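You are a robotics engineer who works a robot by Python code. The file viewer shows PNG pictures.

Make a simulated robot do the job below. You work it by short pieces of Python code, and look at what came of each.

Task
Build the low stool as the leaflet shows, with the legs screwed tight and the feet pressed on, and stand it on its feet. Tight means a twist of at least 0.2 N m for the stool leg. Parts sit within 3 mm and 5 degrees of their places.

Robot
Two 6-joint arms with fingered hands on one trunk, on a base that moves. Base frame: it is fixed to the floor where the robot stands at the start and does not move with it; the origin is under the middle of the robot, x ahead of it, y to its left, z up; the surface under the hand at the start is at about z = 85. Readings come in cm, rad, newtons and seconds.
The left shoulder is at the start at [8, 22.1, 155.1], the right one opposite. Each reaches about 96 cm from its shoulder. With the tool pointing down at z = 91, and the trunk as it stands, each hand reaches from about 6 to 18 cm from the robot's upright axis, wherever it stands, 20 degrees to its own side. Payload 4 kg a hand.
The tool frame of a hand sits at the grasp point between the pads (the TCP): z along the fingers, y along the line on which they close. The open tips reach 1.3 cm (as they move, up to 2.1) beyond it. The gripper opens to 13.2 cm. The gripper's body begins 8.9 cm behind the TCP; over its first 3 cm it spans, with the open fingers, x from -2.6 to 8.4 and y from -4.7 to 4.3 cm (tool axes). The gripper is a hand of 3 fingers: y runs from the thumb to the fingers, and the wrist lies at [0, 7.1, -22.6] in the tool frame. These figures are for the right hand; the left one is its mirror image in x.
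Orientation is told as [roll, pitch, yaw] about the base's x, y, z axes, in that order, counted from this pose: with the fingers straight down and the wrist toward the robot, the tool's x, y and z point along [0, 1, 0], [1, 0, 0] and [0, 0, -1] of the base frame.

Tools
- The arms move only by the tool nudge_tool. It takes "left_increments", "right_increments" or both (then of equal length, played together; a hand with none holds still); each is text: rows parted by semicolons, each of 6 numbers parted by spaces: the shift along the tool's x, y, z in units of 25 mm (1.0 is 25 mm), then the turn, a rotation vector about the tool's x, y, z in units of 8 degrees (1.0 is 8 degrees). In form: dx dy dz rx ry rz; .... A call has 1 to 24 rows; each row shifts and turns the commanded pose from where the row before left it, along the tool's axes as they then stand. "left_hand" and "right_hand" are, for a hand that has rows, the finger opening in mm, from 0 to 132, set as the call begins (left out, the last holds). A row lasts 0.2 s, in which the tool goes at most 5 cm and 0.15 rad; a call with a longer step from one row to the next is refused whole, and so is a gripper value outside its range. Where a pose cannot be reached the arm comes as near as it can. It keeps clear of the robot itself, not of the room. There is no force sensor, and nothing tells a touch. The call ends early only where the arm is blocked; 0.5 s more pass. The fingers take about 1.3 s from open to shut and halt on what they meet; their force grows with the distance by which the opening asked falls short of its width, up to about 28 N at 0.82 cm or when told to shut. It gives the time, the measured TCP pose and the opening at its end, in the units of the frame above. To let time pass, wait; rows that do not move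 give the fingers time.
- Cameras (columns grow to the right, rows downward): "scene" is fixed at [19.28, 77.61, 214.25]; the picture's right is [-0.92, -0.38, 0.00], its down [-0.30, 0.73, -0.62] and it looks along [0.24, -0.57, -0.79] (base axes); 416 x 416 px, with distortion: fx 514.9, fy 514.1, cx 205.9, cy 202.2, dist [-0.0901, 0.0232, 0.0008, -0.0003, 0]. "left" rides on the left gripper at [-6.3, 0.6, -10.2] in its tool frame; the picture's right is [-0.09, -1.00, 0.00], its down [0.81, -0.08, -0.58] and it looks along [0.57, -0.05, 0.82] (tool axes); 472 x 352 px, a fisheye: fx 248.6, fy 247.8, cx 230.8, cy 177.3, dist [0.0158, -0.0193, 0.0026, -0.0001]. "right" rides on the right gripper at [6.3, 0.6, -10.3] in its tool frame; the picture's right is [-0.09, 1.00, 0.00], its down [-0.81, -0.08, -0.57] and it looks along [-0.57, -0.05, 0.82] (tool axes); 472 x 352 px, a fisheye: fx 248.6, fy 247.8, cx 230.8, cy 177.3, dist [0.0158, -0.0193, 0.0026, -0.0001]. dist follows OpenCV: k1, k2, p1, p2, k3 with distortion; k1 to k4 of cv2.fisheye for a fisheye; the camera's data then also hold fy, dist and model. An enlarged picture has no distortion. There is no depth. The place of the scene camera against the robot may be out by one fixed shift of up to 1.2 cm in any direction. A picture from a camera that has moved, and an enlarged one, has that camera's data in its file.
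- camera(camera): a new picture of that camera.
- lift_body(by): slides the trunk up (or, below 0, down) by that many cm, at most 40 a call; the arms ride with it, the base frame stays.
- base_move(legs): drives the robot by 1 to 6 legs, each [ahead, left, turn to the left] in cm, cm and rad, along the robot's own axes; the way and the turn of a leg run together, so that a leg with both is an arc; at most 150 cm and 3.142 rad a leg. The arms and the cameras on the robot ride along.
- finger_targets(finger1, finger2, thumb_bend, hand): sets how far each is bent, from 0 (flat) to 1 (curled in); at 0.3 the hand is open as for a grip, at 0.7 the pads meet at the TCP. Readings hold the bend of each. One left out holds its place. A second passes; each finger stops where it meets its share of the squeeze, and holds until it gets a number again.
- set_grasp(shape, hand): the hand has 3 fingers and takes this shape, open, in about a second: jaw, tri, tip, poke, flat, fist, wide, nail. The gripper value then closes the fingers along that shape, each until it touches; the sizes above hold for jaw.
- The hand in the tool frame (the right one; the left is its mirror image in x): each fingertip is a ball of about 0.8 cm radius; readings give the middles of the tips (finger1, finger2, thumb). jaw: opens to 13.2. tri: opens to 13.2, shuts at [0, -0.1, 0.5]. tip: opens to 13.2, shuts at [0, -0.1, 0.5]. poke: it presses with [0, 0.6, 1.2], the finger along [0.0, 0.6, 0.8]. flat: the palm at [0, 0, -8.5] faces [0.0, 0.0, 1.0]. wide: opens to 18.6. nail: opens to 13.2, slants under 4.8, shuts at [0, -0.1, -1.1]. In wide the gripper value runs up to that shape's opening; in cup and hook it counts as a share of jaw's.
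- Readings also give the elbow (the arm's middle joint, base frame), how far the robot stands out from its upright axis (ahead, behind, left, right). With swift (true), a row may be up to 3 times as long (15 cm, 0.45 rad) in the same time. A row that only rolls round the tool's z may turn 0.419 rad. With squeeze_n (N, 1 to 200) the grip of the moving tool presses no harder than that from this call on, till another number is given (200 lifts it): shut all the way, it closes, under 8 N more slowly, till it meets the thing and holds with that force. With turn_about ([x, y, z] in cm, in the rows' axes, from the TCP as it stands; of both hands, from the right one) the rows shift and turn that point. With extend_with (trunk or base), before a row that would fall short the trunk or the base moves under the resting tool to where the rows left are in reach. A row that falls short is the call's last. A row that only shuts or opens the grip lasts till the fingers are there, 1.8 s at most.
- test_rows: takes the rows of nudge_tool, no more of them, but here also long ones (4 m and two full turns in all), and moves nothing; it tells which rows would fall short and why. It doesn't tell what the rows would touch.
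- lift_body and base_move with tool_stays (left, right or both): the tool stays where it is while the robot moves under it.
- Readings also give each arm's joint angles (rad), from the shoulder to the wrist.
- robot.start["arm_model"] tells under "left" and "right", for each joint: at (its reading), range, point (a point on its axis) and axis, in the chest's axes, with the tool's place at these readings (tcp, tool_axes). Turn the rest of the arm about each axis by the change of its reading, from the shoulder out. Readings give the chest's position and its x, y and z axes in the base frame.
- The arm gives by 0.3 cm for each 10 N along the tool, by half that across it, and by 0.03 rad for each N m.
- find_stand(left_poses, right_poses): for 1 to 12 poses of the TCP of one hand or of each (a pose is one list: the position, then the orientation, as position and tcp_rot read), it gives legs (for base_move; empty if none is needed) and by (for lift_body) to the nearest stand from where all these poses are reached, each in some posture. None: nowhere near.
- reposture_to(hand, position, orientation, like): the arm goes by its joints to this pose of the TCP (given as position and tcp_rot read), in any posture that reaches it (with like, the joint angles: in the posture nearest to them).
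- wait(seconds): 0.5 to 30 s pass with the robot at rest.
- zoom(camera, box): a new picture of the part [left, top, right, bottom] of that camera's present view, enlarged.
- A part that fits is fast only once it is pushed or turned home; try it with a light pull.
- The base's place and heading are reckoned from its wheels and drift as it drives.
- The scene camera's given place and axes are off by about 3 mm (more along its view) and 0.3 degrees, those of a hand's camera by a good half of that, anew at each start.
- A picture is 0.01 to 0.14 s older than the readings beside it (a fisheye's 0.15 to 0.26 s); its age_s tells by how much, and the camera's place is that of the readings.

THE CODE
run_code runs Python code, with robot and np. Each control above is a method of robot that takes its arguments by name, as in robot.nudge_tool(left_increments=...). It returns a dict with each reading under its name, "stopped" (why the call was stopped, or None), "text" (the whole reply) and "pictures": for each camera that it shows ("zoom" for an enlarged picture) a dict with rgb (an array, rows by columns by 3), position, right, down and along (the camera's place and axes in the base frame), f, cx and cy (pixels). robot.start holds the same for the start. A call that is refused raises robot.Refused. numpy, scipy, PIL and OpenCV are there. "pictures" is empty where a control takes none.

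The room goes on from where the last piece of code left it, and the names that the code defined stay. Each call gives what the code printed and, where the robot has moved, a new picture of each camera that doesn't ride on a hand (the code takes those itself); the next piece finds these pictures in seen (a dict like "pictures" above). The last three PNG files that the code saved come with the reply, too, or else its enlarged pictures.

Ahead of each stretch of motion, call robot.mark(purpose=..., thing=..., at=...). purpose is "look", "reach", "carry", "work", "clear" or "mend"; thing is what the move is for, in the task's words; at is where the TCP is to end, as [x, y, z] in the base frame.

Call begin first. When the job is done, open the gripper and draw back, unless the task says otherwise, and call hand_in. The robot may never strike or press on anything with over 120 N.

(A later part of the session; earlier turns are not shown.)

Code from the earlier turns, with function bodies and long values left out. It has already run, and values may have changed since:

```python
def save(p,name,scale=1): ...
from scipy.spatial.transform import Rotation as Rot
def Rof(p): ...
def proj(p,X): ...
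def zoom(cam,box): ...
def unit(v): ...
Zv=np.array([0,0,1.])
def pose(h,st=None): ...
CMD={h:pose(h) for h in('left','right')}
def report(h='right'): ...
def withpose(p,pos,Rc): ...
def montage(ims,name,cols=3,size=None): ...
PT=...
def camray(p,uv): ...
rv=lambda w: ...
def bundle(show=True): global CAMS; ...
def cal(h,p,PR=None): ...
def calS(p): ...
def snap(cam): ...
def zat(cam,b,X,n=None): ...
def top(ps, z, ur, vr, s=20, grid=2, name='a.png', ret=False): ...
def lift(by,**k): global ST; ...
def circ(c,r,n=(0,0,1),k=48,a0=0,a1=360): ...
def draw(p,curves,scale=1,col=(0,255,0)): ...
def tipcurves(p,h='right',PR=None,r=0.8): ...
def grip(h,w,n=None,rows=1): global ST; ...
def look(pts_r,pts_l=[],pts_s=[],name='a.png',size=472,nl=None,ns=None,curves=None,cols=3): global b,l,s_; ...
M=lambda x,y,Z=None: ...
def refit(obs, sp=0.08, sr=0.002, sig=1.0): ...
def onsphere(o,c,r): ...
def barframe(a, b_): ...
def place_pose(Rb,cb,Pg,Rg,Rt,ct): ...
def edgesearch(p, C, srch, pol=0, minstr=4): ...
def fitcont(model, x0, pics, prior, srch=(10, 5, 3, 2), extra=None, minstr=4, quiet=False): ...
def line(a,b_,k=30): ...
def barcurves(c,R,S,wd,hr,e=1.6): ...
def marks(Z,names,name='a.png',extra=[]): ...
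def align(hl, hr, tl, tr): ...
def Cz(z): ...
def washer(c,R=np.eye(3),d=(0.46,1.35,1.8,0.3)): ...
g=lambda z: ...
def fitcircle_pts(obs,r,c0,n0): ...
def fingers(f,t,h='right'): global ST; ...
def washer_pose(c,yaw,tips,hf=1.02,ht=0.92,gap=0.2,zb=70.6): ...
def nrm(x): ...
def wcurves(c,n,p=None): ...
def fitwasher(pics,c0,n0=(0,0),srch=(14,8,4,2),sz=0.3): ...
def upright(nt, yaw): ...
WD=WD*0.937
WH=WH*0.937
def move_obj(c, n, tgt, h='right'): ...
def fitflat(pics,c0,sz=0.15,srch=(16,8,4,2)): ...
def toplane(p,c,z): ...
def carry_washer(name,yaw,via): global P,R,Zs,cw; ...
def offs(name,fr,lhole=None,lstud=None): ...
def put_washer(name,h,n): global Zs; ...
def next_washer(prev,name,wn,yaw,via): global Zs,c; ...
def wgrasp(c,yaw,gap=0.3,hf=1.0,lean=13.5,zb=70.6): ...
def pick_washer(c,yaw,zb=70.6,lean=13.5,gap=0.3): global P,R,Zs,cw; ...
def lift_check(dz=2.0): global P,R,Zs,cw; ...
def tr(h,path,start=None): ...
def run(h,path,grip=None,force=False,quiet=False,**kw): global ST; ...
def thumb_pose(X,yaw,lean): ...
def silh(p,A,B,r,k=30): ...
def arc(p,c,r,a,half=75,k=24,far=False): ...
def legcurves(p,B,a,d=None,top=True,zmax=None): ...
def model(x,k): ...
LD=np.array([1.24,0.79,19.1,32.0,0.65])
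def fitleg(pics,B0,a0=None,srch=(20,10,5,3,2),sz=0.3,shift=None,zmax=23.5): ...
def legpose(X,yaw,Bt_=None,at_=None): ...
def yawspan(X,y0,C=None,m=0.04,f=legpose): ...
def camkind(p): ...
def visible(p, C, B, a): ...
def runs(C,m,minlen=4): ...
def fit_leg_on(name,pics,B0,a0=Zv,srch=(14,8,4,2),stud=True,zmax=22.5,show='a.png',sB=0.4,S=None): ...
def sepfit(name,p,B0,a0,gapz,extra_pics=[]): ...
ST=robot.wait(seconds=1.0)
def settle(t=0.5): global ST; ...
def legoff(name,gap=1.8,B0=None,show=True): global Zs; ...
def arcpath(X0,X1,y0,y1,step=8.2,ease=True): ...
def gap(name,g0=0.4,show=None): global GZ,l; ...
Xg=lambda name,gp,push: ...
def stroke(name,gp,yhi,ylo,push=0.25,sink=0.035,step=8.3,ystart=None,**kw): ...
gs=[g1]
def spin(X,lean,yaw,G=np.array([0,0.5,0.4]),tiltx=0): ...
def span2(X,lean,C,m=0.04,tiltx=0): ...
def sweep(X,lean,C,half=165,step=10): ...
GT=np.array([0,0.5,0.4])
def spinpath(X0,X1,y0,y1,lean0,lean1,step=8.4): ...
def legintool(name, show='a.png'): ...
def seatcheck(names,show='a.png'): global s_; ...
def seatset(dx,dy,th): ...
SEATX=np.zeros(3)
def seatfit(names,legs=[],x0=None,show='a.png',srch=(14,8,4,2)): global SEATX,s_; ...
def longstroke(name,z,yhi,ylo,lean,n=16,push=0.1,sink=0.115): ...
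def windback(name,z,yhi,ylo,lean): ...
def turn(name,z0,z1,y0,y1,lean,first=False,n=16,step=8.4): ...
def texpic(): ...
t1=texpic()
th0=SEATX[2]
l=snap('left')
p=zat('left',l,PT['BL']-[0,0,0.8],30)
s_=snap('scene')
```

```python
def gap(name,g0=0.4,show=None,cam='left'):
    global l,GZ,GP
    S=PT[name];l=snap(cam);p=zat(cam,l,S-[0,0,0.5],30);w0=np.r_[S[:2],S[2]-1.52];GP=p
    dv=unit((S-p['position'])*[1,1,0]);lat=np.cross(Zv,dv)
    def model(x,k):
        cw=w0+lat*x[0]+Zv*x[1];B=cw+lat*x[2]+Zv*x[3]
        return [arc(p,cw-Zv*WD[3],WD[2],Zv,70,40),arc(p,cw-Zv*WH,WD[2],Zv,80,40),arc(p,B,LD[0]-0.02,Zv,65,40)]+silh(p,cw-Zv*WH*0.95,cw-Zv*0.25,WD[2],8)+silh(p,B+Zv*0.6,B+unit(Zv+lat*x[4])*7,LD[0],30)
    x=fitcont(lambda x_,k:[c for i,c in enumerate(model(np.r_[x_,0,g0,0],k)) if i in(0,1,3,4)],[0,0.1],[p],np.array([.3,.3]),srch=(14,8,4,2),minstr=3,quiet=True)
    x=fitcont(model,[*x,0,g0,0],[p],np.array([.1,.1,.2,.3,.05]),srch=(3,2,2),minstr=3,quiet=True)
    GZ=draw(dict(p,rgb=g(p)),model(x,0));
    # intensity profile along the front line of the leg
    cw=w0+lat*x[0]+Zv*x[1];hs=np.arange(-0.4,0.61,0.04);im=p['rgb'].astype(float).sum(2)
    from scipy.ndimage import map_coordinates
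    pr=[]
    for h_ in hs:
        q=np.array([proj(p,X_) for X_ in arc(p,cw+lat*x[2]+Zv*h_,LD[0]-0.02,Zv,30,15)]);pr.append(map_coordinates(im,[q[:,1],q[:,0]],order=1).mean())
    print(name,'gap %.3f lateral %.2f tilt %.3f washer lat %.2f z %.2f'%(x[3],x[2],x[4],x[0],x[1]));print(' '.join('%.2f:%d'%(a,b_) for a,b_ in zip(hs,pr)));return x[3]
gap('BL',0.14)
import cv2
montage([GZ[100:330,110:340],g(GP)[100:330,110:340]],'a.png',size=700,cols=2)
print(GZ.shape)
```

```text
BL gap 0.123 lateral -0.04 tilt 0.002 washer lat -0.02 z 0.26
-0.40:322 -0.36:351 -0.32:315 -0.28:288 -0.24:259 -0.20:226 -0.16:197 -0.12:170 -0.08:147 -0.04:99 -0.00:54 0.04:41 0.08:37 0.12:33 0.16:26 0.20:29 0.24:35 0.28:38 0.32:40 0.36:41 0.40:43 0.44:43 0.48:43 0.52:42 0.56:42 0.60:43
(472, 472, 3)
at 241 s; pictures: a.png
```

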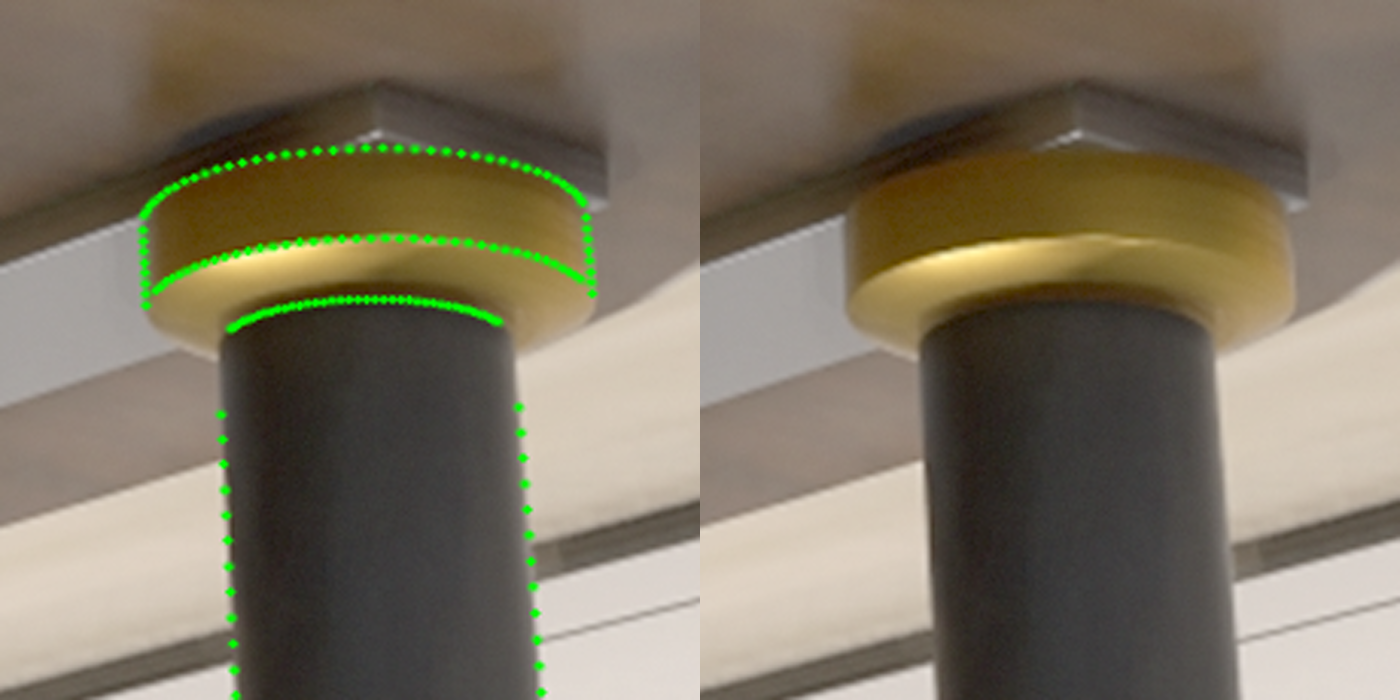

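```python
robot.mark(purpose='work',thing='stool leg 1',at=list(spin(np.r_[PT['BL'][:2],100.48],-11,-110)[0]))
turn('BL',100.53,100.52,26,-110,-11)
settle();report()
gap('BL',0.08);seatfit(['FL','FR','BR'],show='b.png')
montage([GZ[100:330,110:340],g(GP)[100:330,110:340]],'a.png',size=600,cols=2)
```

```text
right t=244.7 tab [ 61.655  22.378 101.23 ] yaw_t -109.8 err [ 0.098 -0.141  0.413] [ 0.006 -0.     0.003] w 0.74 chest z 150.76 stopped: None
[[1.19, 1.22, 0.52], [-1.14, 0.79, 0.52], [0.0, -0.97, 0.38]]
right t=245.2 tab [ 61.653  22.388 101.23 ] yaw_t -109.8 err [ 0.096 -0.131  0.413] [ 0.006 -0.001  0.003] w 0.74 chest z 150.76 stopped: None
BL gap 0.063 lateral -0.05 tilt 0.004 washer lat -0.05 z 0.27
-0.40:288 -0.36:323 -0.32:283 -0.28:253 -0.24:227 -0.20:199 -0.16:173 -0.12:148 -0.08:124 -0.04:79 -0.00:39 0.04:27 0.08:20 0.12:16 0.16:20 0.20:22 0.24:25 0.28:28 0.32:29 0.36:30 0.40:30 0.44:31 0.48:30 0.52:31 0.56:30 0.60:30
fit {0: (50, 0.18), 1: (50, 0.52), 2: (50, 0.23)}
seat [-0.262  0.17   0.   ] 0.79
at 245 s; pictures: scene, b.png, a.png
```

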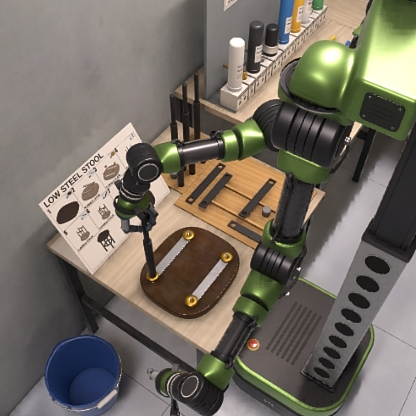

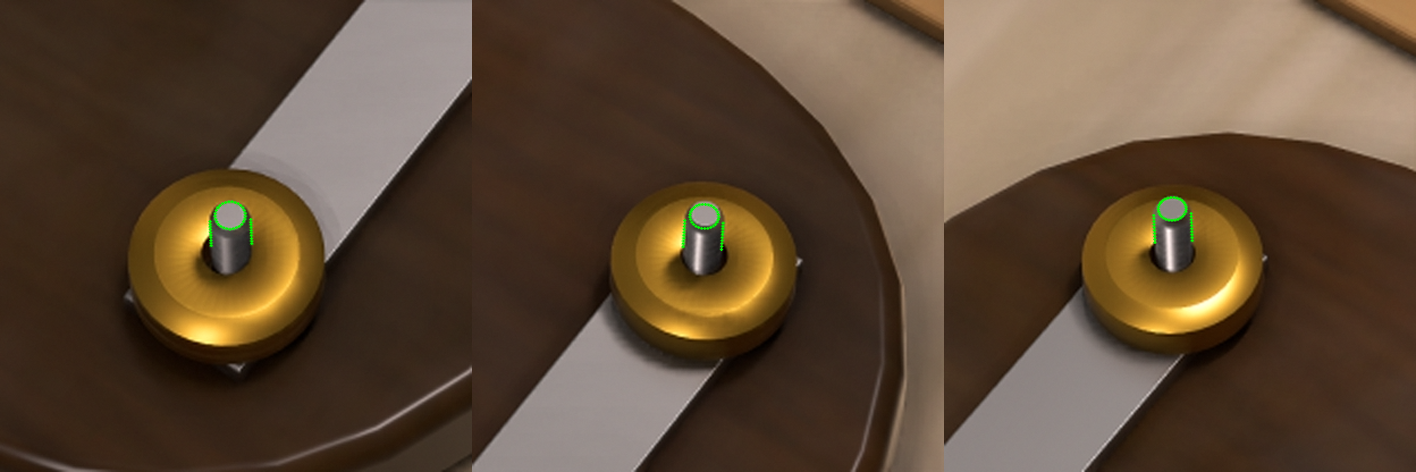

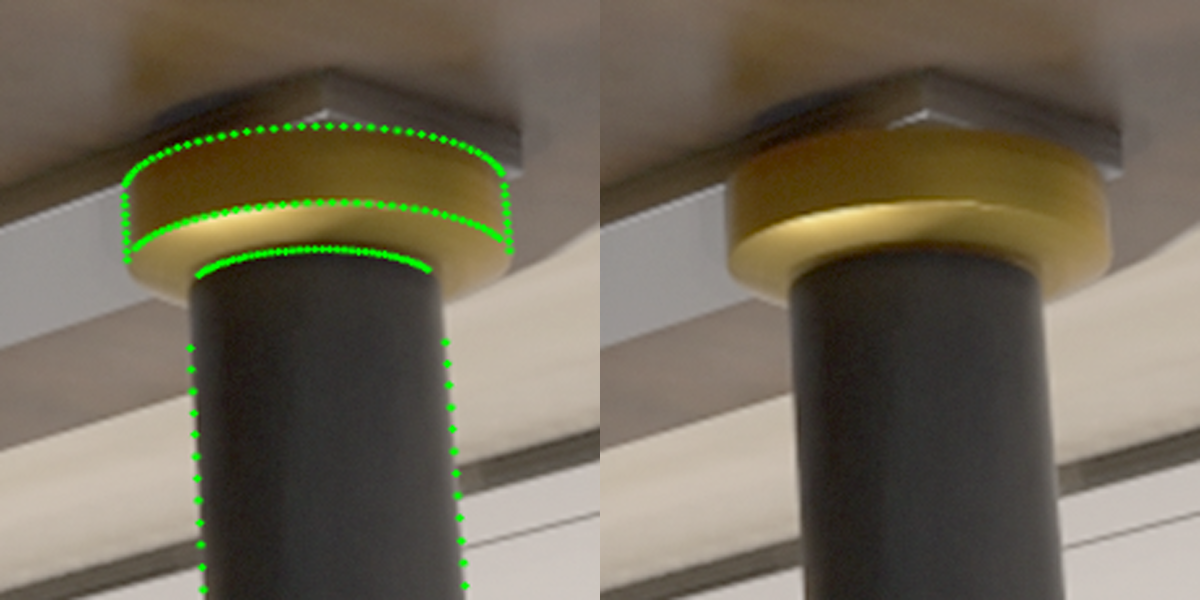

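```python
robot.mark(purpose='work',thing='stool leg 1',at=list(spin(np.r_[PT['BL'][:2],100.5],-11,70)[0]))
windback('BL',100.55,218,-110,-11)
print(ST['right_fingertips'])
turn('BL',100.55,100.5,218,76,-11,first=True,n=20)
settle();report()
gap('BL',0.03);seatfit(['FL','FR','BR'],show=None)
T0=texpic()
montage([GZ[100:330,110:340],g(GP)[100:330,110:340],T0],'a.png',size=472,cols=3)
```

```text
right t=255.3 tab [ 61.984  22.366 101.5  ] yaw_t -141.8 err [0.178 0.028 0.653] [-0.003 -0.001  0.004] w 3.22 chest z 150.76 stopped: None
[[1.23, 2.36, 0.5], [-1.22, 2.47, 0.53], [0.01, -2.49, 0.41]]
right t=261.0 tab [ 61.474  21.45  101.25 ] yaw_t 76.2 err [0.252 0.011 0.453] [-0.007 -0.001  0.002] w 0.76 chest z 150.77 stopped: None
[[1.25, 1.27, 0.54], [-1.19, 1.05, 0.47], [0.07, -0.91, 0.33]]
right t=261.5 tab [ 61.474  21.45  101.25 ] yaw_t 76.1 err [0.252 0.011 0.453] [-0.007  0.002  0.001] w 0.76 chest z 150.77 stopped: None
BL gap -0.033 lateral -0.04 tilt 0.002 washer lat -0.04 z 0.24
-0.40:283 -0.36:305 -0.32:269 -0.28:243 -0.24:217 -0.20:188 -0.16:163 -0.12:141 -0.08:115 -0.04:71 -0.00:34 0.04:17 0.08:14 0.12:16 0.16:17 0.20:20 0.24:23 0.28:25 0.32:26 0.36:28 0.40:28 0.44:28 0.48:28 0.52:29 0.56:28 0.60:28
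fit {0: (50, 0.19), 1: (50, 0.49), 2: (50, 0.22)}
seat [-0.262  0.171  0.   ] 0.8
at 261 s; pictures: scene, a.png
```

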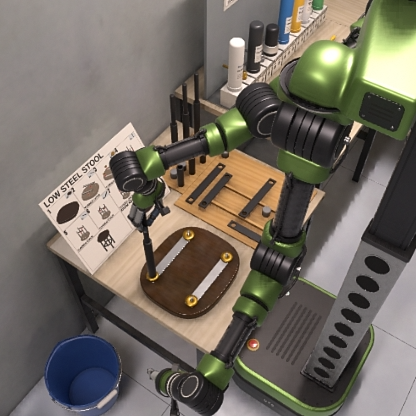

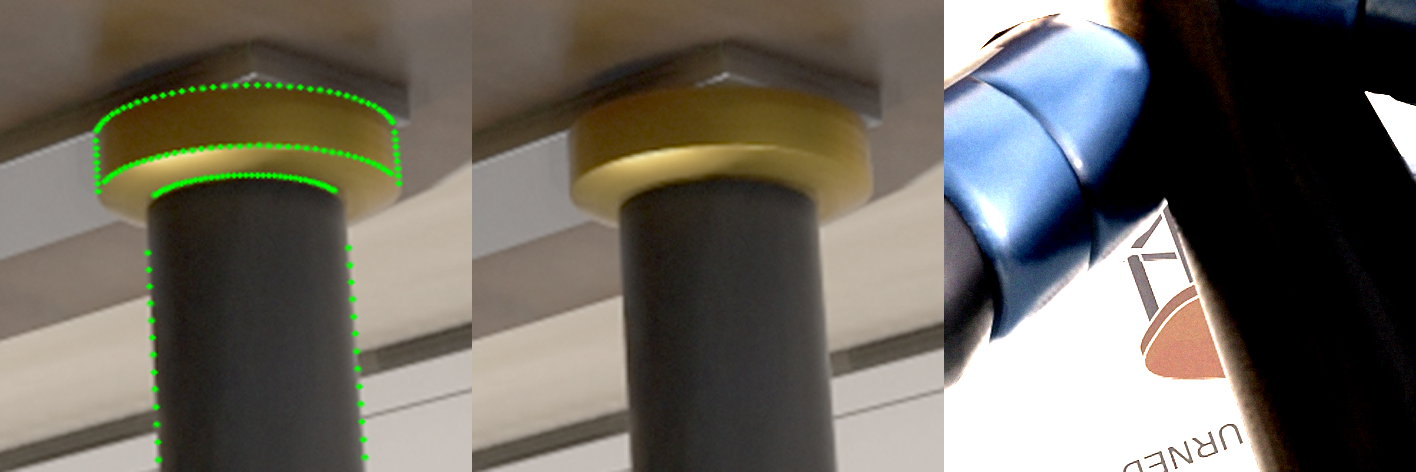

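```python
def twist(h='right'):
    P,R=pose(h);return Rot.from_matrix(R@CMD[h][1].T).as_rotvec()[2]
y=76;a0=SEATX[2]
robot.mark(purpose='work',thing='stool leg 1',at=list(spin(np.r_[PT['BL'][:2],100.5],-11,0)[0]))
for i in range(4):
    turn('BL',100.5,100.5,y,y-16,-11,n=20);y-=16
    seatfit(['FL','FR','BR'],show=None)
    if twist()>0.010 or abs(SEATX[2]-a0)>0.01: break
print(y)
gap('BL',0.03)
montage([GZ[100:330,110:340],g(GP)[100:330,110:340],snap('right')['rgb']],'a.png',size=472,cols=3)
```

```text
right t=262.3 tab [ 61.286  21.277 101.2  ] yaw_t 60.6 err [ 0.211 -0.223  0.403] [-0.01  -0.001  0.009] w 0.76 chest z 150.76 stopped: None
[[1.25, 1.27, 0.54], [-1.19, 1.05, 0.47], [0.07, -0.91, 0.33]]
fit {0: (50, 0.19), 1: (50, 0.49), 2: (50, 0.23)}
seat [-0.263  0.172  0.   ] 0.8
right t=263.4 tab [ 61.066  21.445 101.25 ] yaw_t 44.3 err [ 0.116 -0.153  0.453] [-0.008 -0.003  0.004] w 0.76 chest z 150.76 stopped: None
[[1.25, 1.27, 0.54], [-1.19, 1.05, 0.47], [0.07, -0.91, 0.33]]
fit {0: (50, 0.23), 1: (50, 0.5), 2: (50, 0.23)}
seat [-0.263  0.173  0.   ] 0.8
right t=264.3 tab [ 60.88  21.6  101.3 ] yaw_t 28.4 err [ 0.024 -0.127  0.503] [-0.005 -0.001  0.007] w 0.77 chest z 150.77 stopped: None
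[[1.25, 1.27, 0.54], [-1.19, 1.05, 0.47], [-0.01, -0.79, 0.34]]
fit {0: (50, 0.22), 1: (50, 0.5), 2: (50, 0.22)}
seat [-0.264  0.174  0.   ] 0.8
right t=265.3 tab [ 60.871  21.639 101.19 ] yaw_t 12.5 err [ 0.07  -0.238  0.393] [-0.01   0.006  0.006] w 0.77 chest z 150.77 stopped: None
[[1.25, 1.27, 0.54], [-1.19, 1.05, 0.47], [-0.01, -0.79, 0.34]]
fit {0: (50, 0.24), 1: (50, 0.48), 2: (50, 0.22)}
seat [-0.264  0.175  0.   ] 0.8
12
BL gap -0.020 lateral -0.05 tilt 0.004 washer lat 0.00 z 0.25
-0.40:325 -0.36:344 -0.32:295 -0.28:265 -0.24:239 -0.20:210 -0.16:184 -0.12:159 -0.08:131 -0.04:87 -0.00:38 0.04:17 0.08:19 0.12:21 0.16:24 0.20:26 0.24:30 0.28:33 0.32:34 0.36:36 0.40:37 0.44:36 0.48:37 0.52:37 0.56:36 0.60:37
at 265 s; pictures: scene, a.png
```

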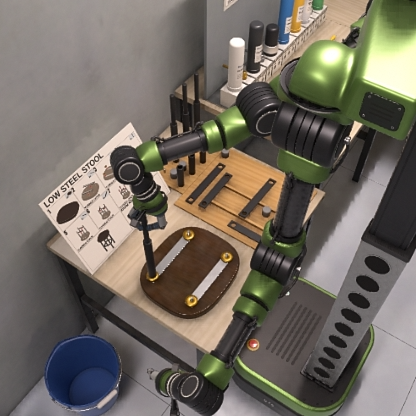

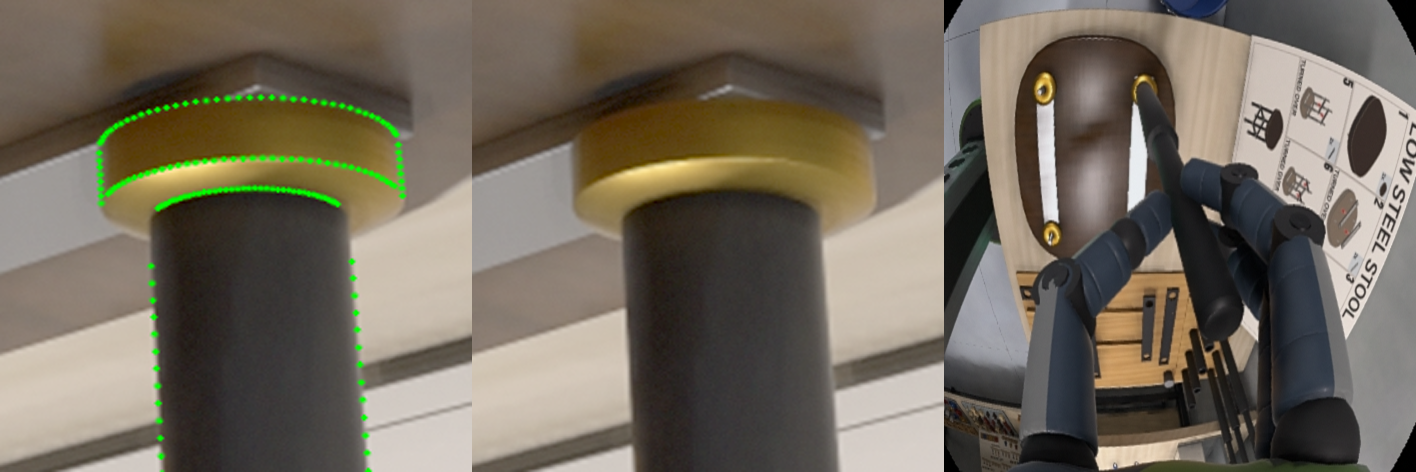

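```python
def avgzoom(cam,box,n=6):
    return np.mean([zoom(cam,box)['rgb'].astype(float) for i in range(n)],0)
from scipy.ndimage import gaussian_filter
def hp(im,s=25,k=25):
    a=im.mean(2);return np.clip((gaussian_filter(a,1.2)-gaussian_filter(a,s))*k+128,0,255).astype(np.uint8)[...,None].repeat(3,2)
A0=avgzoom('right',[230,260,320,350]);A1=avgzoom('right',[205,170,285,250])
L0=np.mean([zat('left',l,PT['BL']+[0,0,3],40)['rgb'].astype(float) for i in range(6)],0)
montage([np.clip(A0*3,0,255).astype(np.uint8),np.clip(A1*3,0,255).astype(np.uint8),np.clip(L0*3,0,255).astype(np.uint8),hp(A0),hp(A1),hp(L0)],'a.png',size=472,cols=3)
```

```text
at 265 s; pictures: a.png
```

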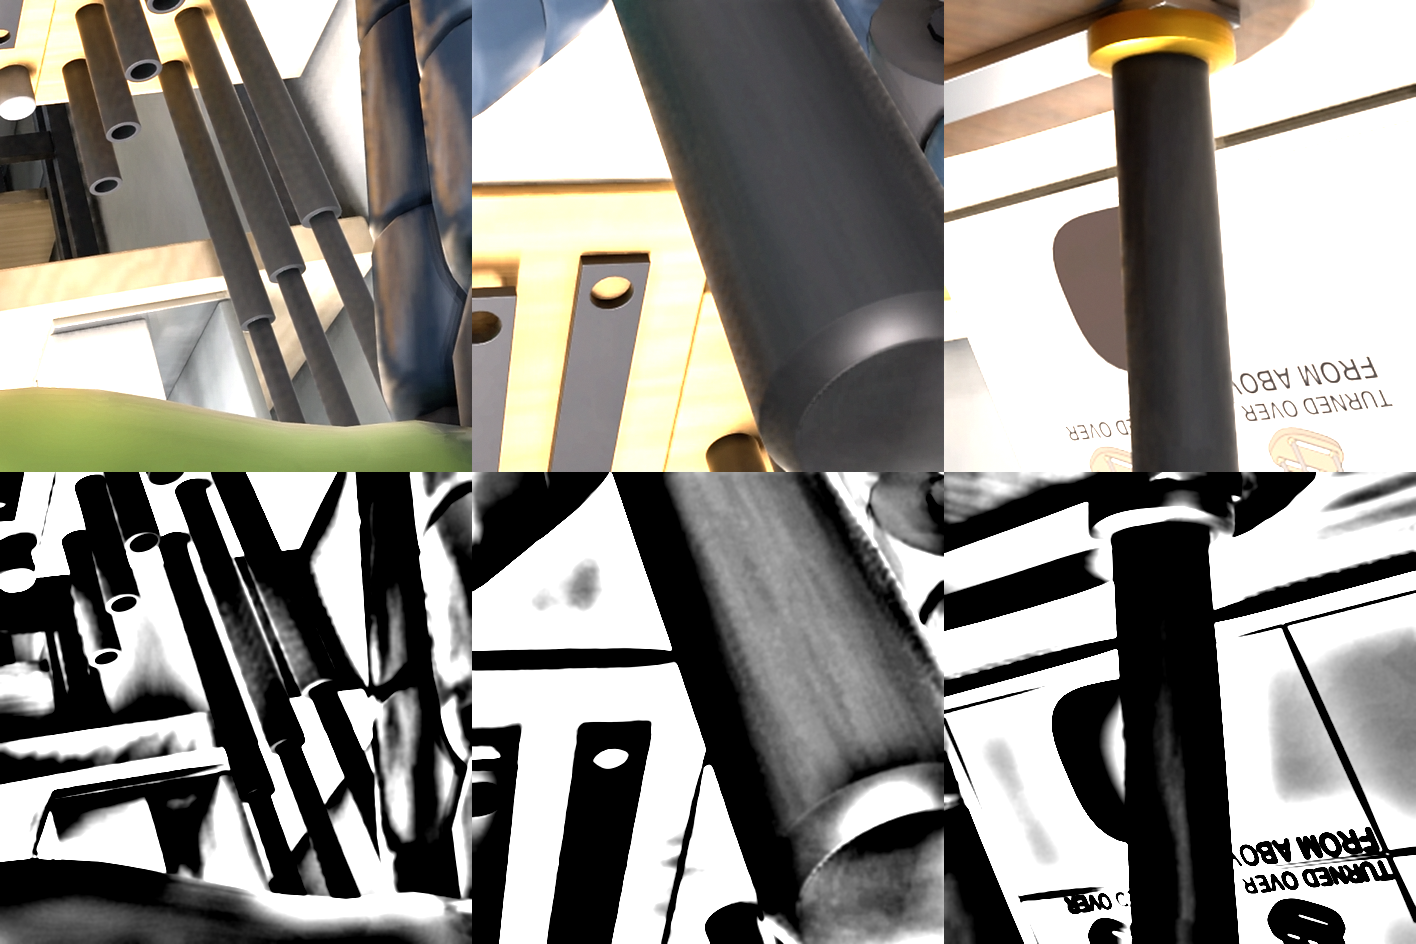

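```python
BOX=[225,185,295,255]
def hp2(im,s=7,k=60):
    a=np.clip(im.mean(2),0,60);return np.clip((gaussian_filter(a,1.5)-gaussian_filter(a,s))*k+128,0,255).astype(np.uint8)[...,None].repeat(3,2)
A0=avgzoom('right',BOX,10);W0=zat('left',l,PT['BL']-[0,0,1],30)['rgb']
turn('BL',100.5,100.5,y,y-20,-11,n=200);y-=20
settle();report();seatfit(['FL','FR','BR'],show=None)
A1=avgzoom('right',BOX,10)
montage([np.clip(A0*3,0,255).astype(np.uint8),np.clip(A1*3,0,255).astype(np.uint8),hp2(A0),hp2(A1)],'a.png',size=700,cols=2)
```

```text
right t=266.4 tab [ 60.847  21.991 101.08 ] yaw_t -7.8 err [ 0.054 -0.083  0.283] [-0.007  0.003  0.003] w 0.77 chest z 150.77 stopped: None
[[1.25, 1.27, 0.54], [-1.17, 1.02, 0.45], [0.06, -0.75, 0.16]]
right t=266.9 tab [ 60.845  22.001 101.08 ] yaw_t -7.8 err [ 0.052 -0.073  0.283] [-0.009  0.002  0.001] w 0.77 chest z 150.77 stopped: None
fit {0: (50, 0.25), 1: (50, 0.52), 2: (50, 0.25)}
seat [-0.263  0.175  0.   ] 0.81
at 267 s; pictures: scene, a.png
```

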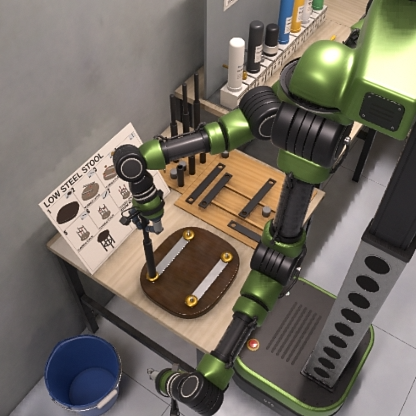

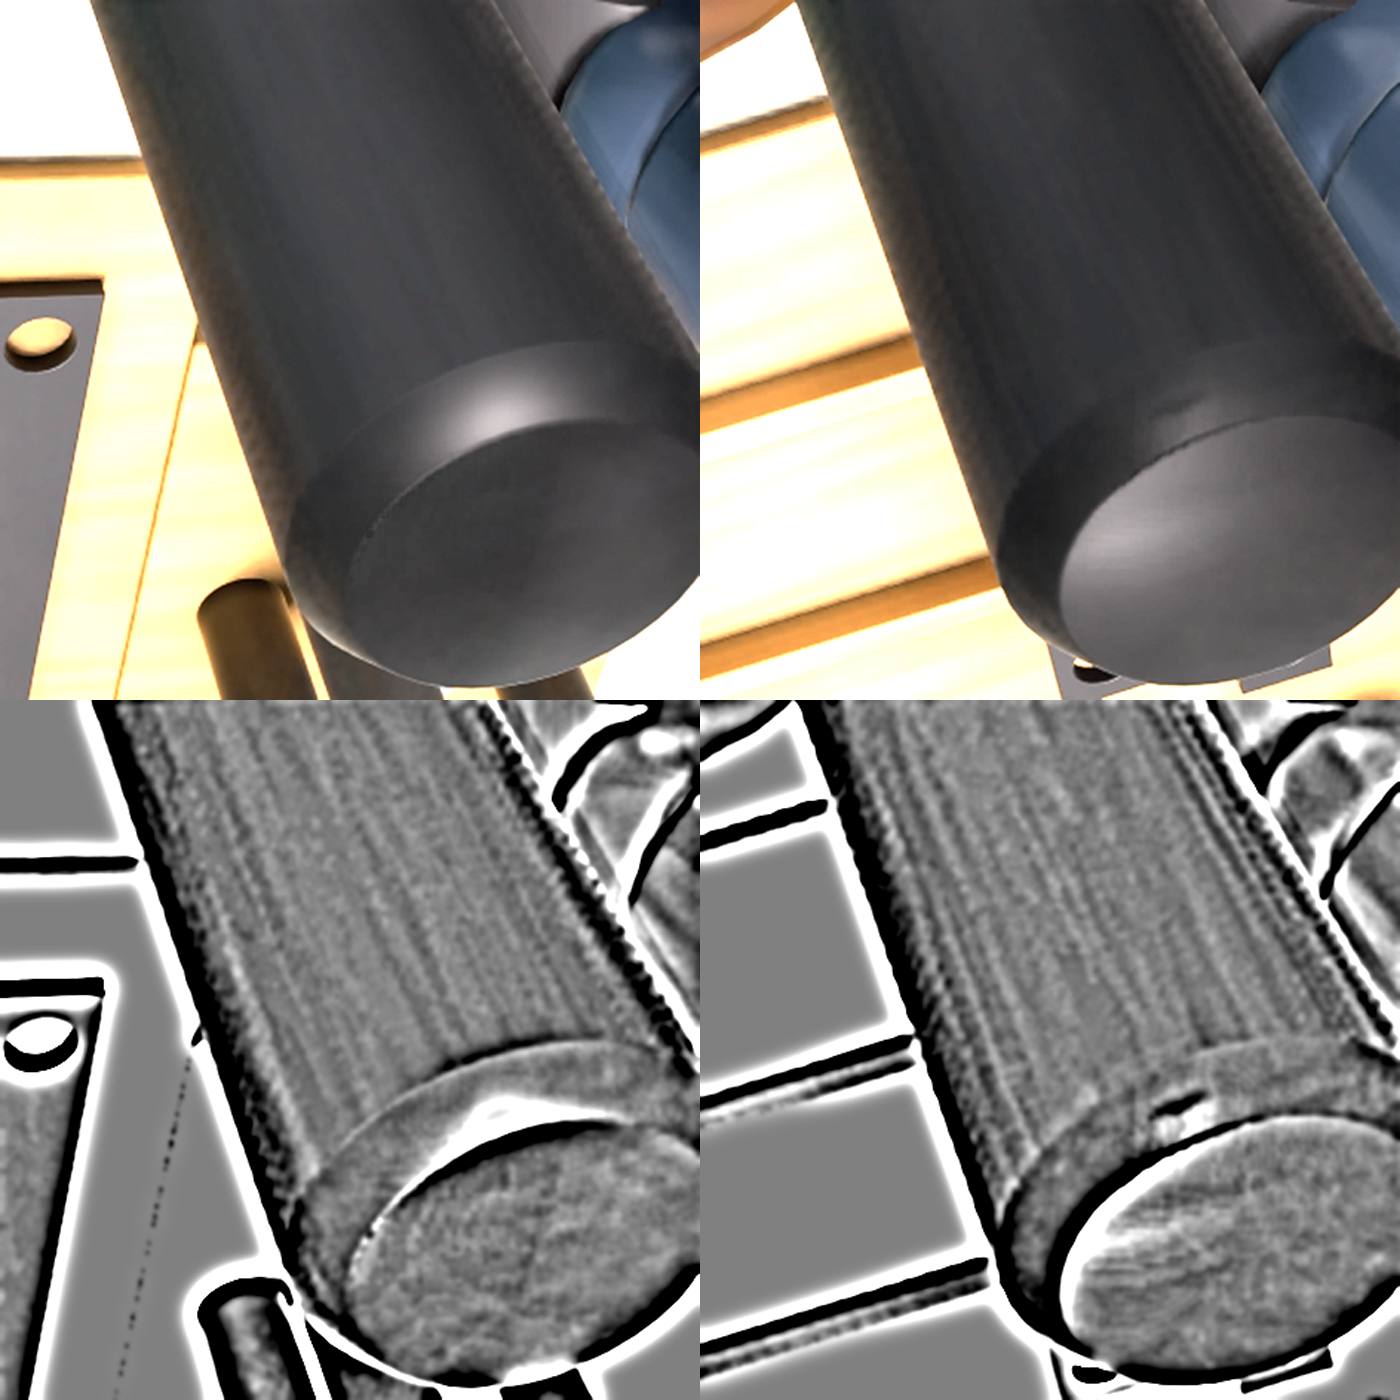

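```python
from scipy.ndimage import map_coordinates, gaussian_filter1d
def avgpic(cam,box,n=8):
    b_=snap(cam);zs=[zoom(cam,box) for i in range(n)];p=withpose(zs[0],b_['position'],Rof(b_));p=dict(p);p['avg']=np.mean([z['rgb'].astype(float) for z in zs],0);p['rgb']=p['avg'].astype(np.uint8);return p
def unwrap(p,name,ztop=106.3,hr=(0.45,2.6)):
    S=PT[name];T0=np.r_[S[:2],ztop];dv=unit((p['position']-T0)*[1,1,0]);lat=np.cross(Zv,dv)
    def model(x,k):
        T=T0+dv*x[0]+lat*x[1]+Zv*x[2];a=unit(Zv+lat*x[3])
        return silh(p,T-a*3.0,T-a*0.4,LD[1],60)+[circ(T,LD[1]-x[4],Zv,60)]
    x=fitcont(model,[0,0,0,0,0.14],[dict(p,rgb=g(p))],np.array([.4,.4,.4,.01,.02]),srch=(60,30,14,6,3),minstr=2,quiet=True)
    T=T0+dv*x[0]+lat*x[1]+Zv*x[2];a=unit(Zv+lat*x[3]);dv=unit((p['position']-T)*[1,1,0]);lat=np.cross(Zv,dv)
    ang=np.radians(np.arange(-65,65.1,0.5));hs=np.arange(hr[0],hr[1],0.015)
    X=T[None,None]-a*hs[:,None,None]+LD[1]*(np.cos(ang)[None,:,None]*dv+np.sin(ang)[None,:,None]*lat)
    q=projN(p,X.reshape(-1,3));im=p['avg'].mean(2)
    u_=map_coordinates(im,[q[:,1],q[:,0]],order=1,mode='nearest').reshape(len(hs),len(ang))
    u_=np.log(u_+1);u_=gaussian_filter(u_,(4,1.2))-gaussian_filter(u_,(4,9))
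    return u_,np.degrees(np.arctan2(dv[1],dv[0])),draw(dict(p,rgb=g(p)),model(x,0)),x
def projN(p,X):
    d=X-p['position'];z=d@p['along'];return np.c_[p['cx']+p['f']*(d@p['right'])/z,p['cy']+p['f']*(d@p['down'])/z]
def slip(u0,u1):
    out=[]
    for s in range(-90,91):
        a=u0[:,max(0,-s)+20:u0.shape[1]-max(0,s)-20];b_=u1[:,max(0,s)+20:u0.shape[1]-max(0,-s)-20]
        a=np.clip(a,-.02,.02);b_=np.clip(b_,-.02,.02);out.append(np.corrcoef(a.ravel(),b_.ravel())[0,1])
    out=np.array(out);i=out.argmax();o2=out.copy();o2[max(0,i-8):i+9]=-1
    return (i-90)*0.5,round(out[i],2),round(o2.max(),2)
p1=avgpic('right',BOX);p0=dict(p1,avg=A0,rgb=A0.astype(np.uint8))
U0=unwrap(p0,'BL');U1=unwrap(p1,'BL');print(U0[3],U1[3],slip(U0[0],U1[0]))
vis=lambda u_:np.clip(u_*4000+128,0,255).astype(np.uint8)[...,None].repeat(3,2)
montage([U0[2],U1[2],vis(U0[0]),vis(U1[0])],'a.png',size=600,cols=2)
```

```text
[-0.151 -0.13   0.196  0.004 -0.03 ] [-0.091 -0.175  0.162  0.001  0.076] (np.float64(-2.5), np.float64(0.26), np.float64(0.18))
at 267 s; pictures: a.png
```

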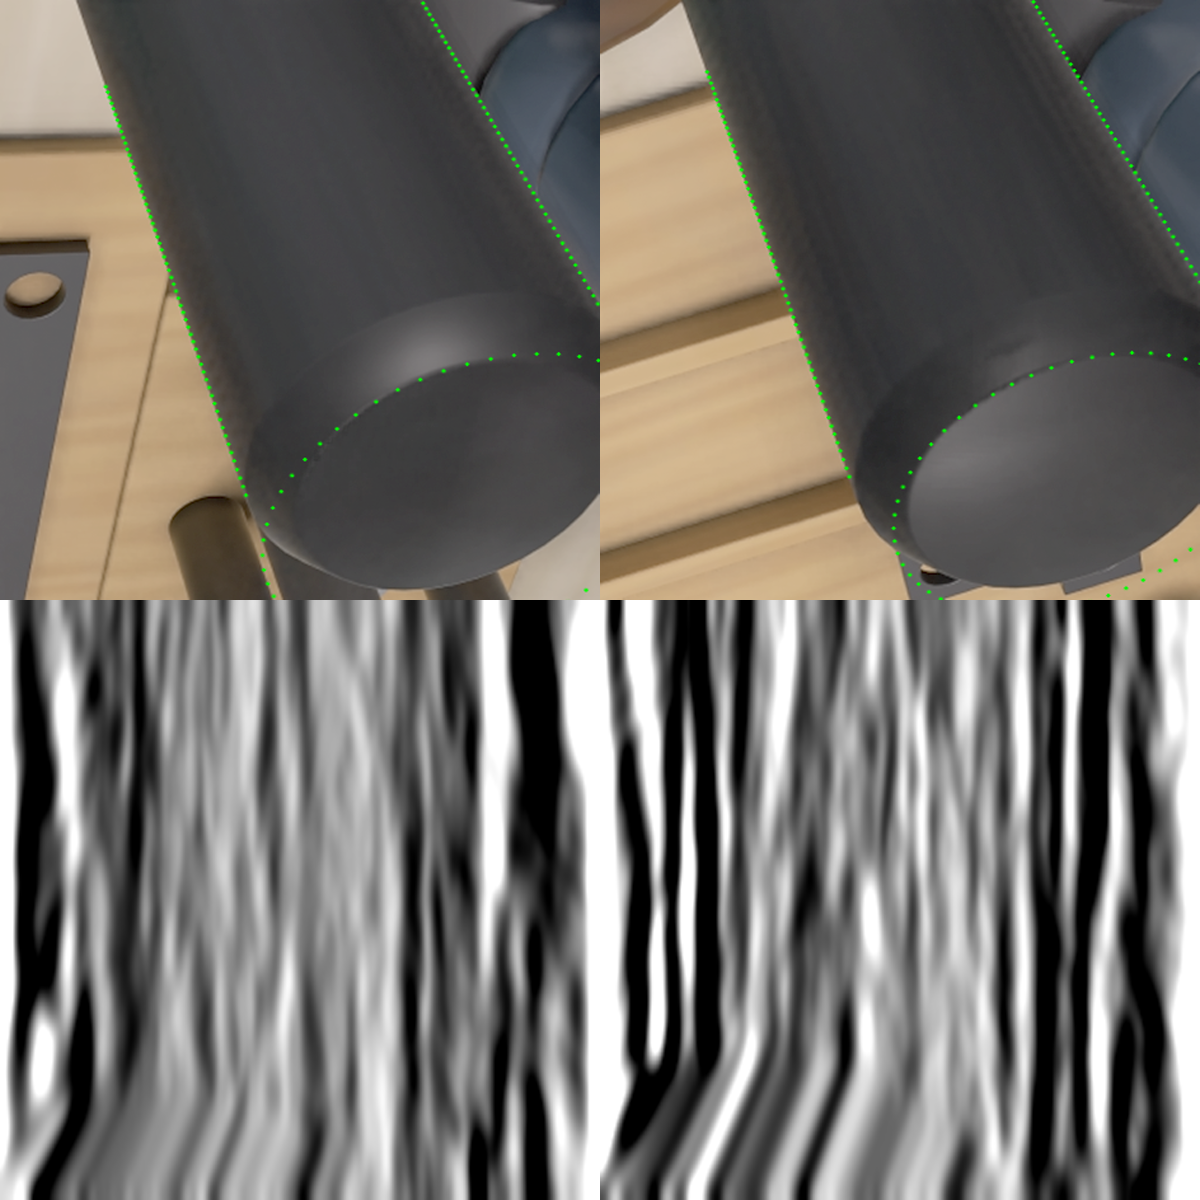

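```python
L1=np.mean([zat('left',l,PT['BL']+[0,0,3],40)['rgb'].astype(float) for i in range(6)],0)
L2=np.mean([zat('left',l,PT['BL']+[0,0,3],40)['rgb'].astype(float) for i in range(6)],0)
def hp3(im,k=60):
    a=np.clip(im.mean(2),0,45);return np.clip((gaussian_filter(a,(4,0.7))-gaussian_filter(a,(4,4)))*k+128,0,255).astype(np.uint8)[...,None].repeat(3,2)
c=(slice(0,472),slice(130,330))
W1=zat('left',l,PT['BL']-[0,0,1],30)['rgb']
im=np.hstack([hp3(L0)[c],hp3(L1)[c],hp3(L2)[c]])
save(cv2.resize(im,None,fx=2.2,fy=2.2),'a.png')
montage([W0,W1,np.clip((W1.astype(float)-W0)*4+128,0,255).astype(np.uint8)],'b.png',size=472)
```

```text
Traceback (most recent call last):
  File "code113", line 8, in <module>
    save(cv2.resize(im,None,fx=2.2,fy=2.2),'a.png')
    ~~~~^^^^^^^^^^^^^^^^^^^^^^^^^^^^^^^^^^^^^^^^^^^
  File "code1", line 5, in save
    im=Image.fromarray(p['rgb'])
                       ~^^^^^^^
IndexError: only integers, slices (`:`), ellipsis (`...`), numpy.newaxis (`None`) and integer or boolean arrays are valid indices
at 267 s; pictures: 852_zoom.png, 853_zoom.png, 854_zoom.png
```

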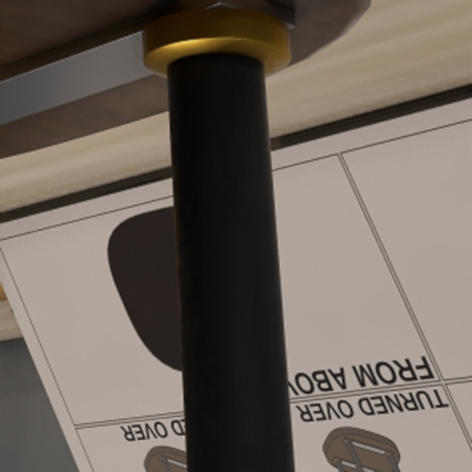

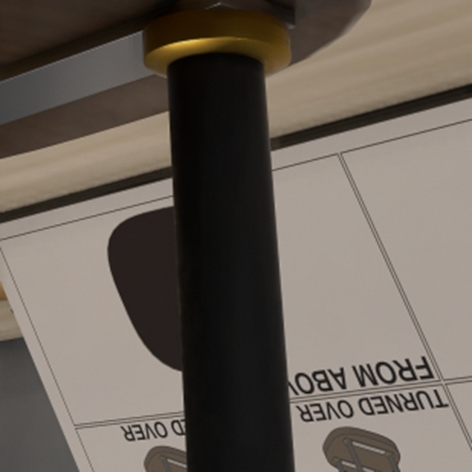

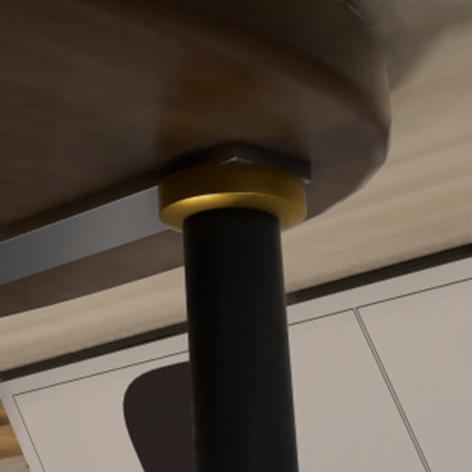

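```python
from PIL import Image
Image.fromarray(cv2.resize(im,None,fx=2.2,fy=2.2)).save('a.png')
montage([W0,W1,np.clip((W1.astype(float)-W0)*4+128,0,255).astype(np.uint8)],'b.png',size=472)
print(np.abs(L1-L2).mean(),np.abs(L1-L0).mean())
```

```text
1.1113375387021611 2.7630859187972803
at 267 s; pictures: a.png, b.png
```

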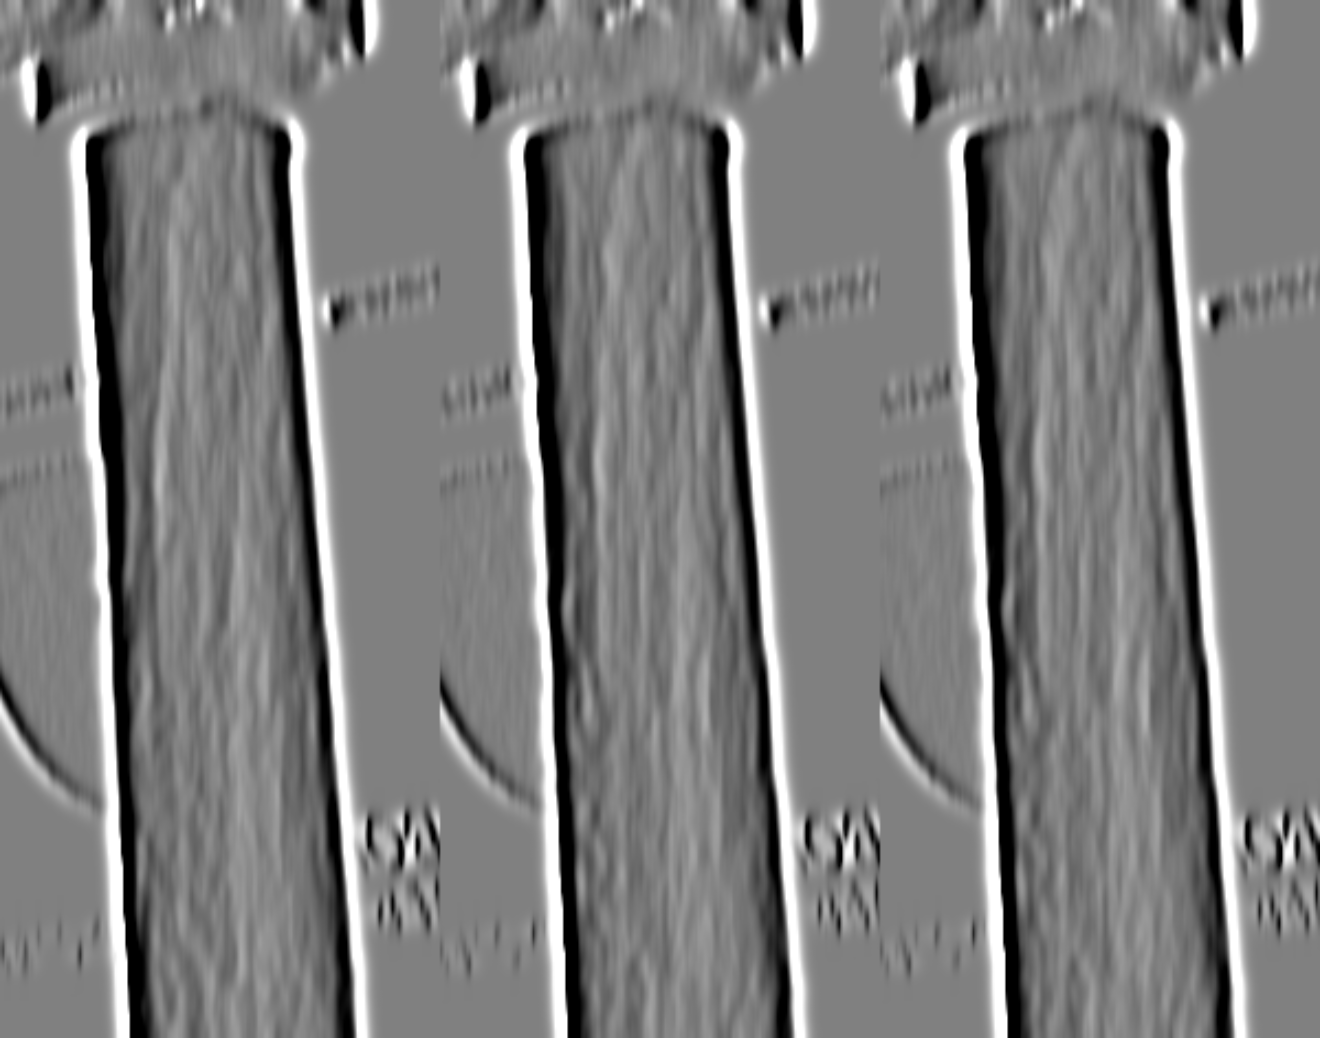

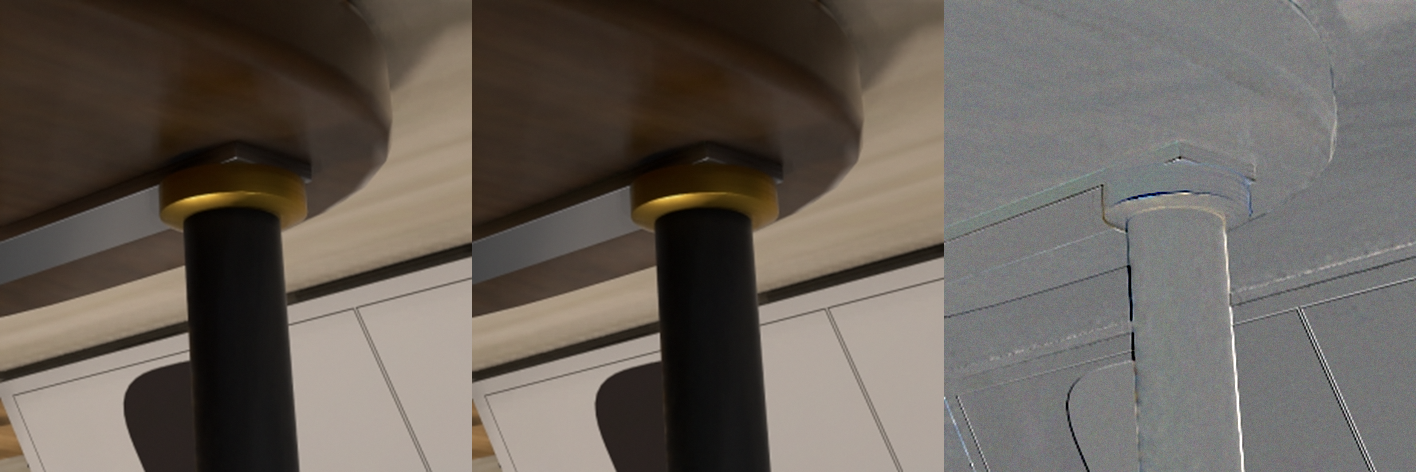

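```python
def hgauge(name,cam='left',show=True):
    global l
    S=PT[name];l=snap(cam);w0=np.r_[S[:2],S[2]-1.52];sh0=w0+Zv*LD[2]
    pw=zat(cam,l,S-[0,0,1.5],30);ps=zat(cam,l,sh0,30)
    dv=unit((S-pw['position'])*[1,1,0]);lat=np.cross(Zv,dv)
    def mw(x,k):
        cw=w0+lat*x[0]+Zv*x[1]
        return [arc(pw,cw-Zv*WD[3],WD[2],Zv,70,60),arc(pw,cw-Zv*WH,WD[2],Zv,80,60)]+silh(pw,cw-Zv*WH*0.95,cw-Zv*0.25,WD[2],8)
    xw=fitcont(mw,[0,0.2],[pw],np.array([.3,.3]),srch=(14,8,4,2,2),minstr=3,quiet=True)
    def ms(x,k):
        c=sh0+lat*x[0]+Zv*x[1];t=np.linspace(0.88,1.12,20)[:,None]
        return [c+lat*t,c-lat*t]+silh(ps,c-Zv*2.5,c-Zv*0.3,LD[0],20)+silh(ps,c+Zv*0.3,c+Zv*2.5,LD[1],20)
    xs=fitcont(ms,[xw[0],xw[1]],[ps],np.array([.3,.3]),srch=(14,8,4,2,2),minstr=3,quiet=True)
    if show: montage([draw(dict(pw,rgb=g(pw)),mw(xw,0)),draw(ps,ms(xs,0)),ps['rgb']],'a.png',size=472)
    print('height %.4f'%(xs[1]-xw[1]),xw,xs);return xs[1]-xw[1],pw,ps
for i in range(3): H0=hgauge('BL')
```

```text
height -0.0964 [-0.019  0.257] [-0.03   0.161]
height -0.0966 [-0.019  0.257] [-0.031  0.161]
height -0.0972 [-0.019  0.258] [-0.031  0.161]
at 267 s; pictures: a.png
```

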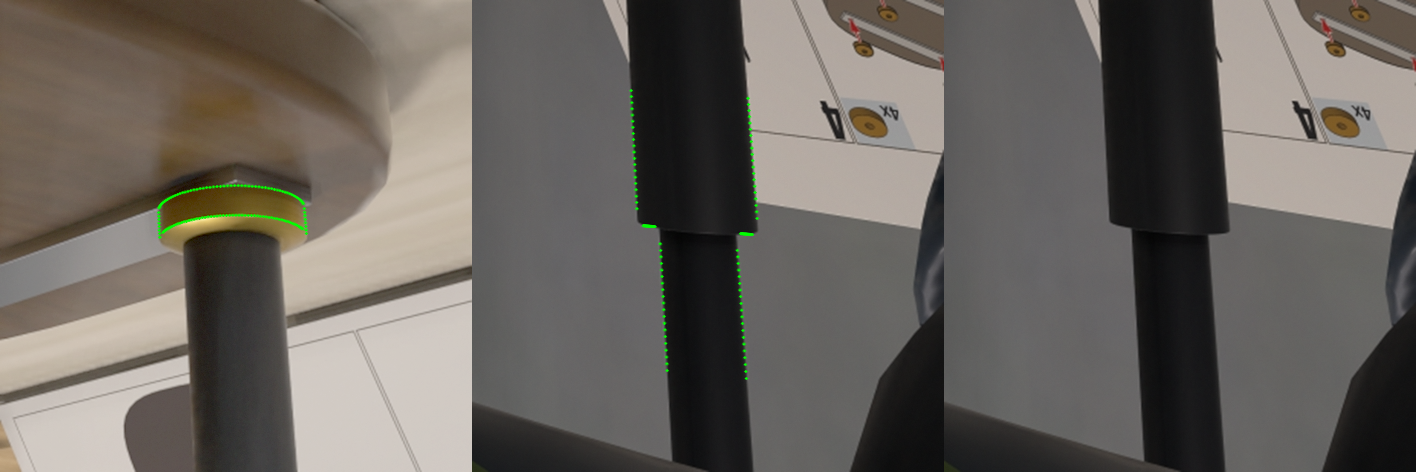

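```python
a0=SEATX[2]
for i in range(2):
    turn('BL',100.5,100.5,y,y-25,-11,n=200);y-=25
    t1=twist();settle();print('twist',round(t1,4),round(twist(),4),ST['right_joints'] if 'right_joints' in ST else [k for k in ST if 'right' in k])
    H1=hgauge('BL');seatfit(['FL','FR','BR'],show=None)
    if abs(SEATX[2]-a0)>0.01: break
print(y)
```

```text
right t=268.1 tab [ 60.833  22.346 101.13 ] yaw_t -32.4 err [-0.047  0.041  0.333] [ 0.001 -0.001  0.011] w 0.76 chest z 150.76 stopped: None
[[1.25, 1.27, 0.54], [-1.17, 1.02, 0.45], [0.06, -0.75, 0.16]]
twist 0.0106 0.0094 ['right_position', 'right_tcp_rot', 'right_width', 'right_shape', 'right_bend', 'right_fingertips', 'right_joint angles', 'right_elbow']
height -0.1056 [-0.082  0.322] [-0.128  0.217]
fit {0: (50, 0.22), 1: (50, 0.51), 2: (50, 0.24)}
seat [-0.264  0.176  0.   ] 0.81
right t=269.8 tab [ 61.114  22.518 101.19 ] yaw_t -57.6 err [0.059 0.04  0.393] [-0.001 -0.001  0.008] w 0.76 chest z 150.77 stopped: None
[[1.25, 1.27, 0.54], [-1.17, 1.02, 0.45], [0.06, -0.75, 0.16]]
twist 0.0077 0.0053 ['right_position', 'right_tcp_rot', 'right_width', 'right_shape', 'right_bend', 'right_fingertips', 'right_joint angles', 'right_elbow']
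height -0.1039 [-0.082  0.31 ] [-0.125  0.207]
fit {0: (50, 0.22), 1: (50, 0.5), 2: (50, 0.22)}
seat [-0.262  0.176  0.   ] 0.81
-58
at 270 s; pictures: scene, a.png
```

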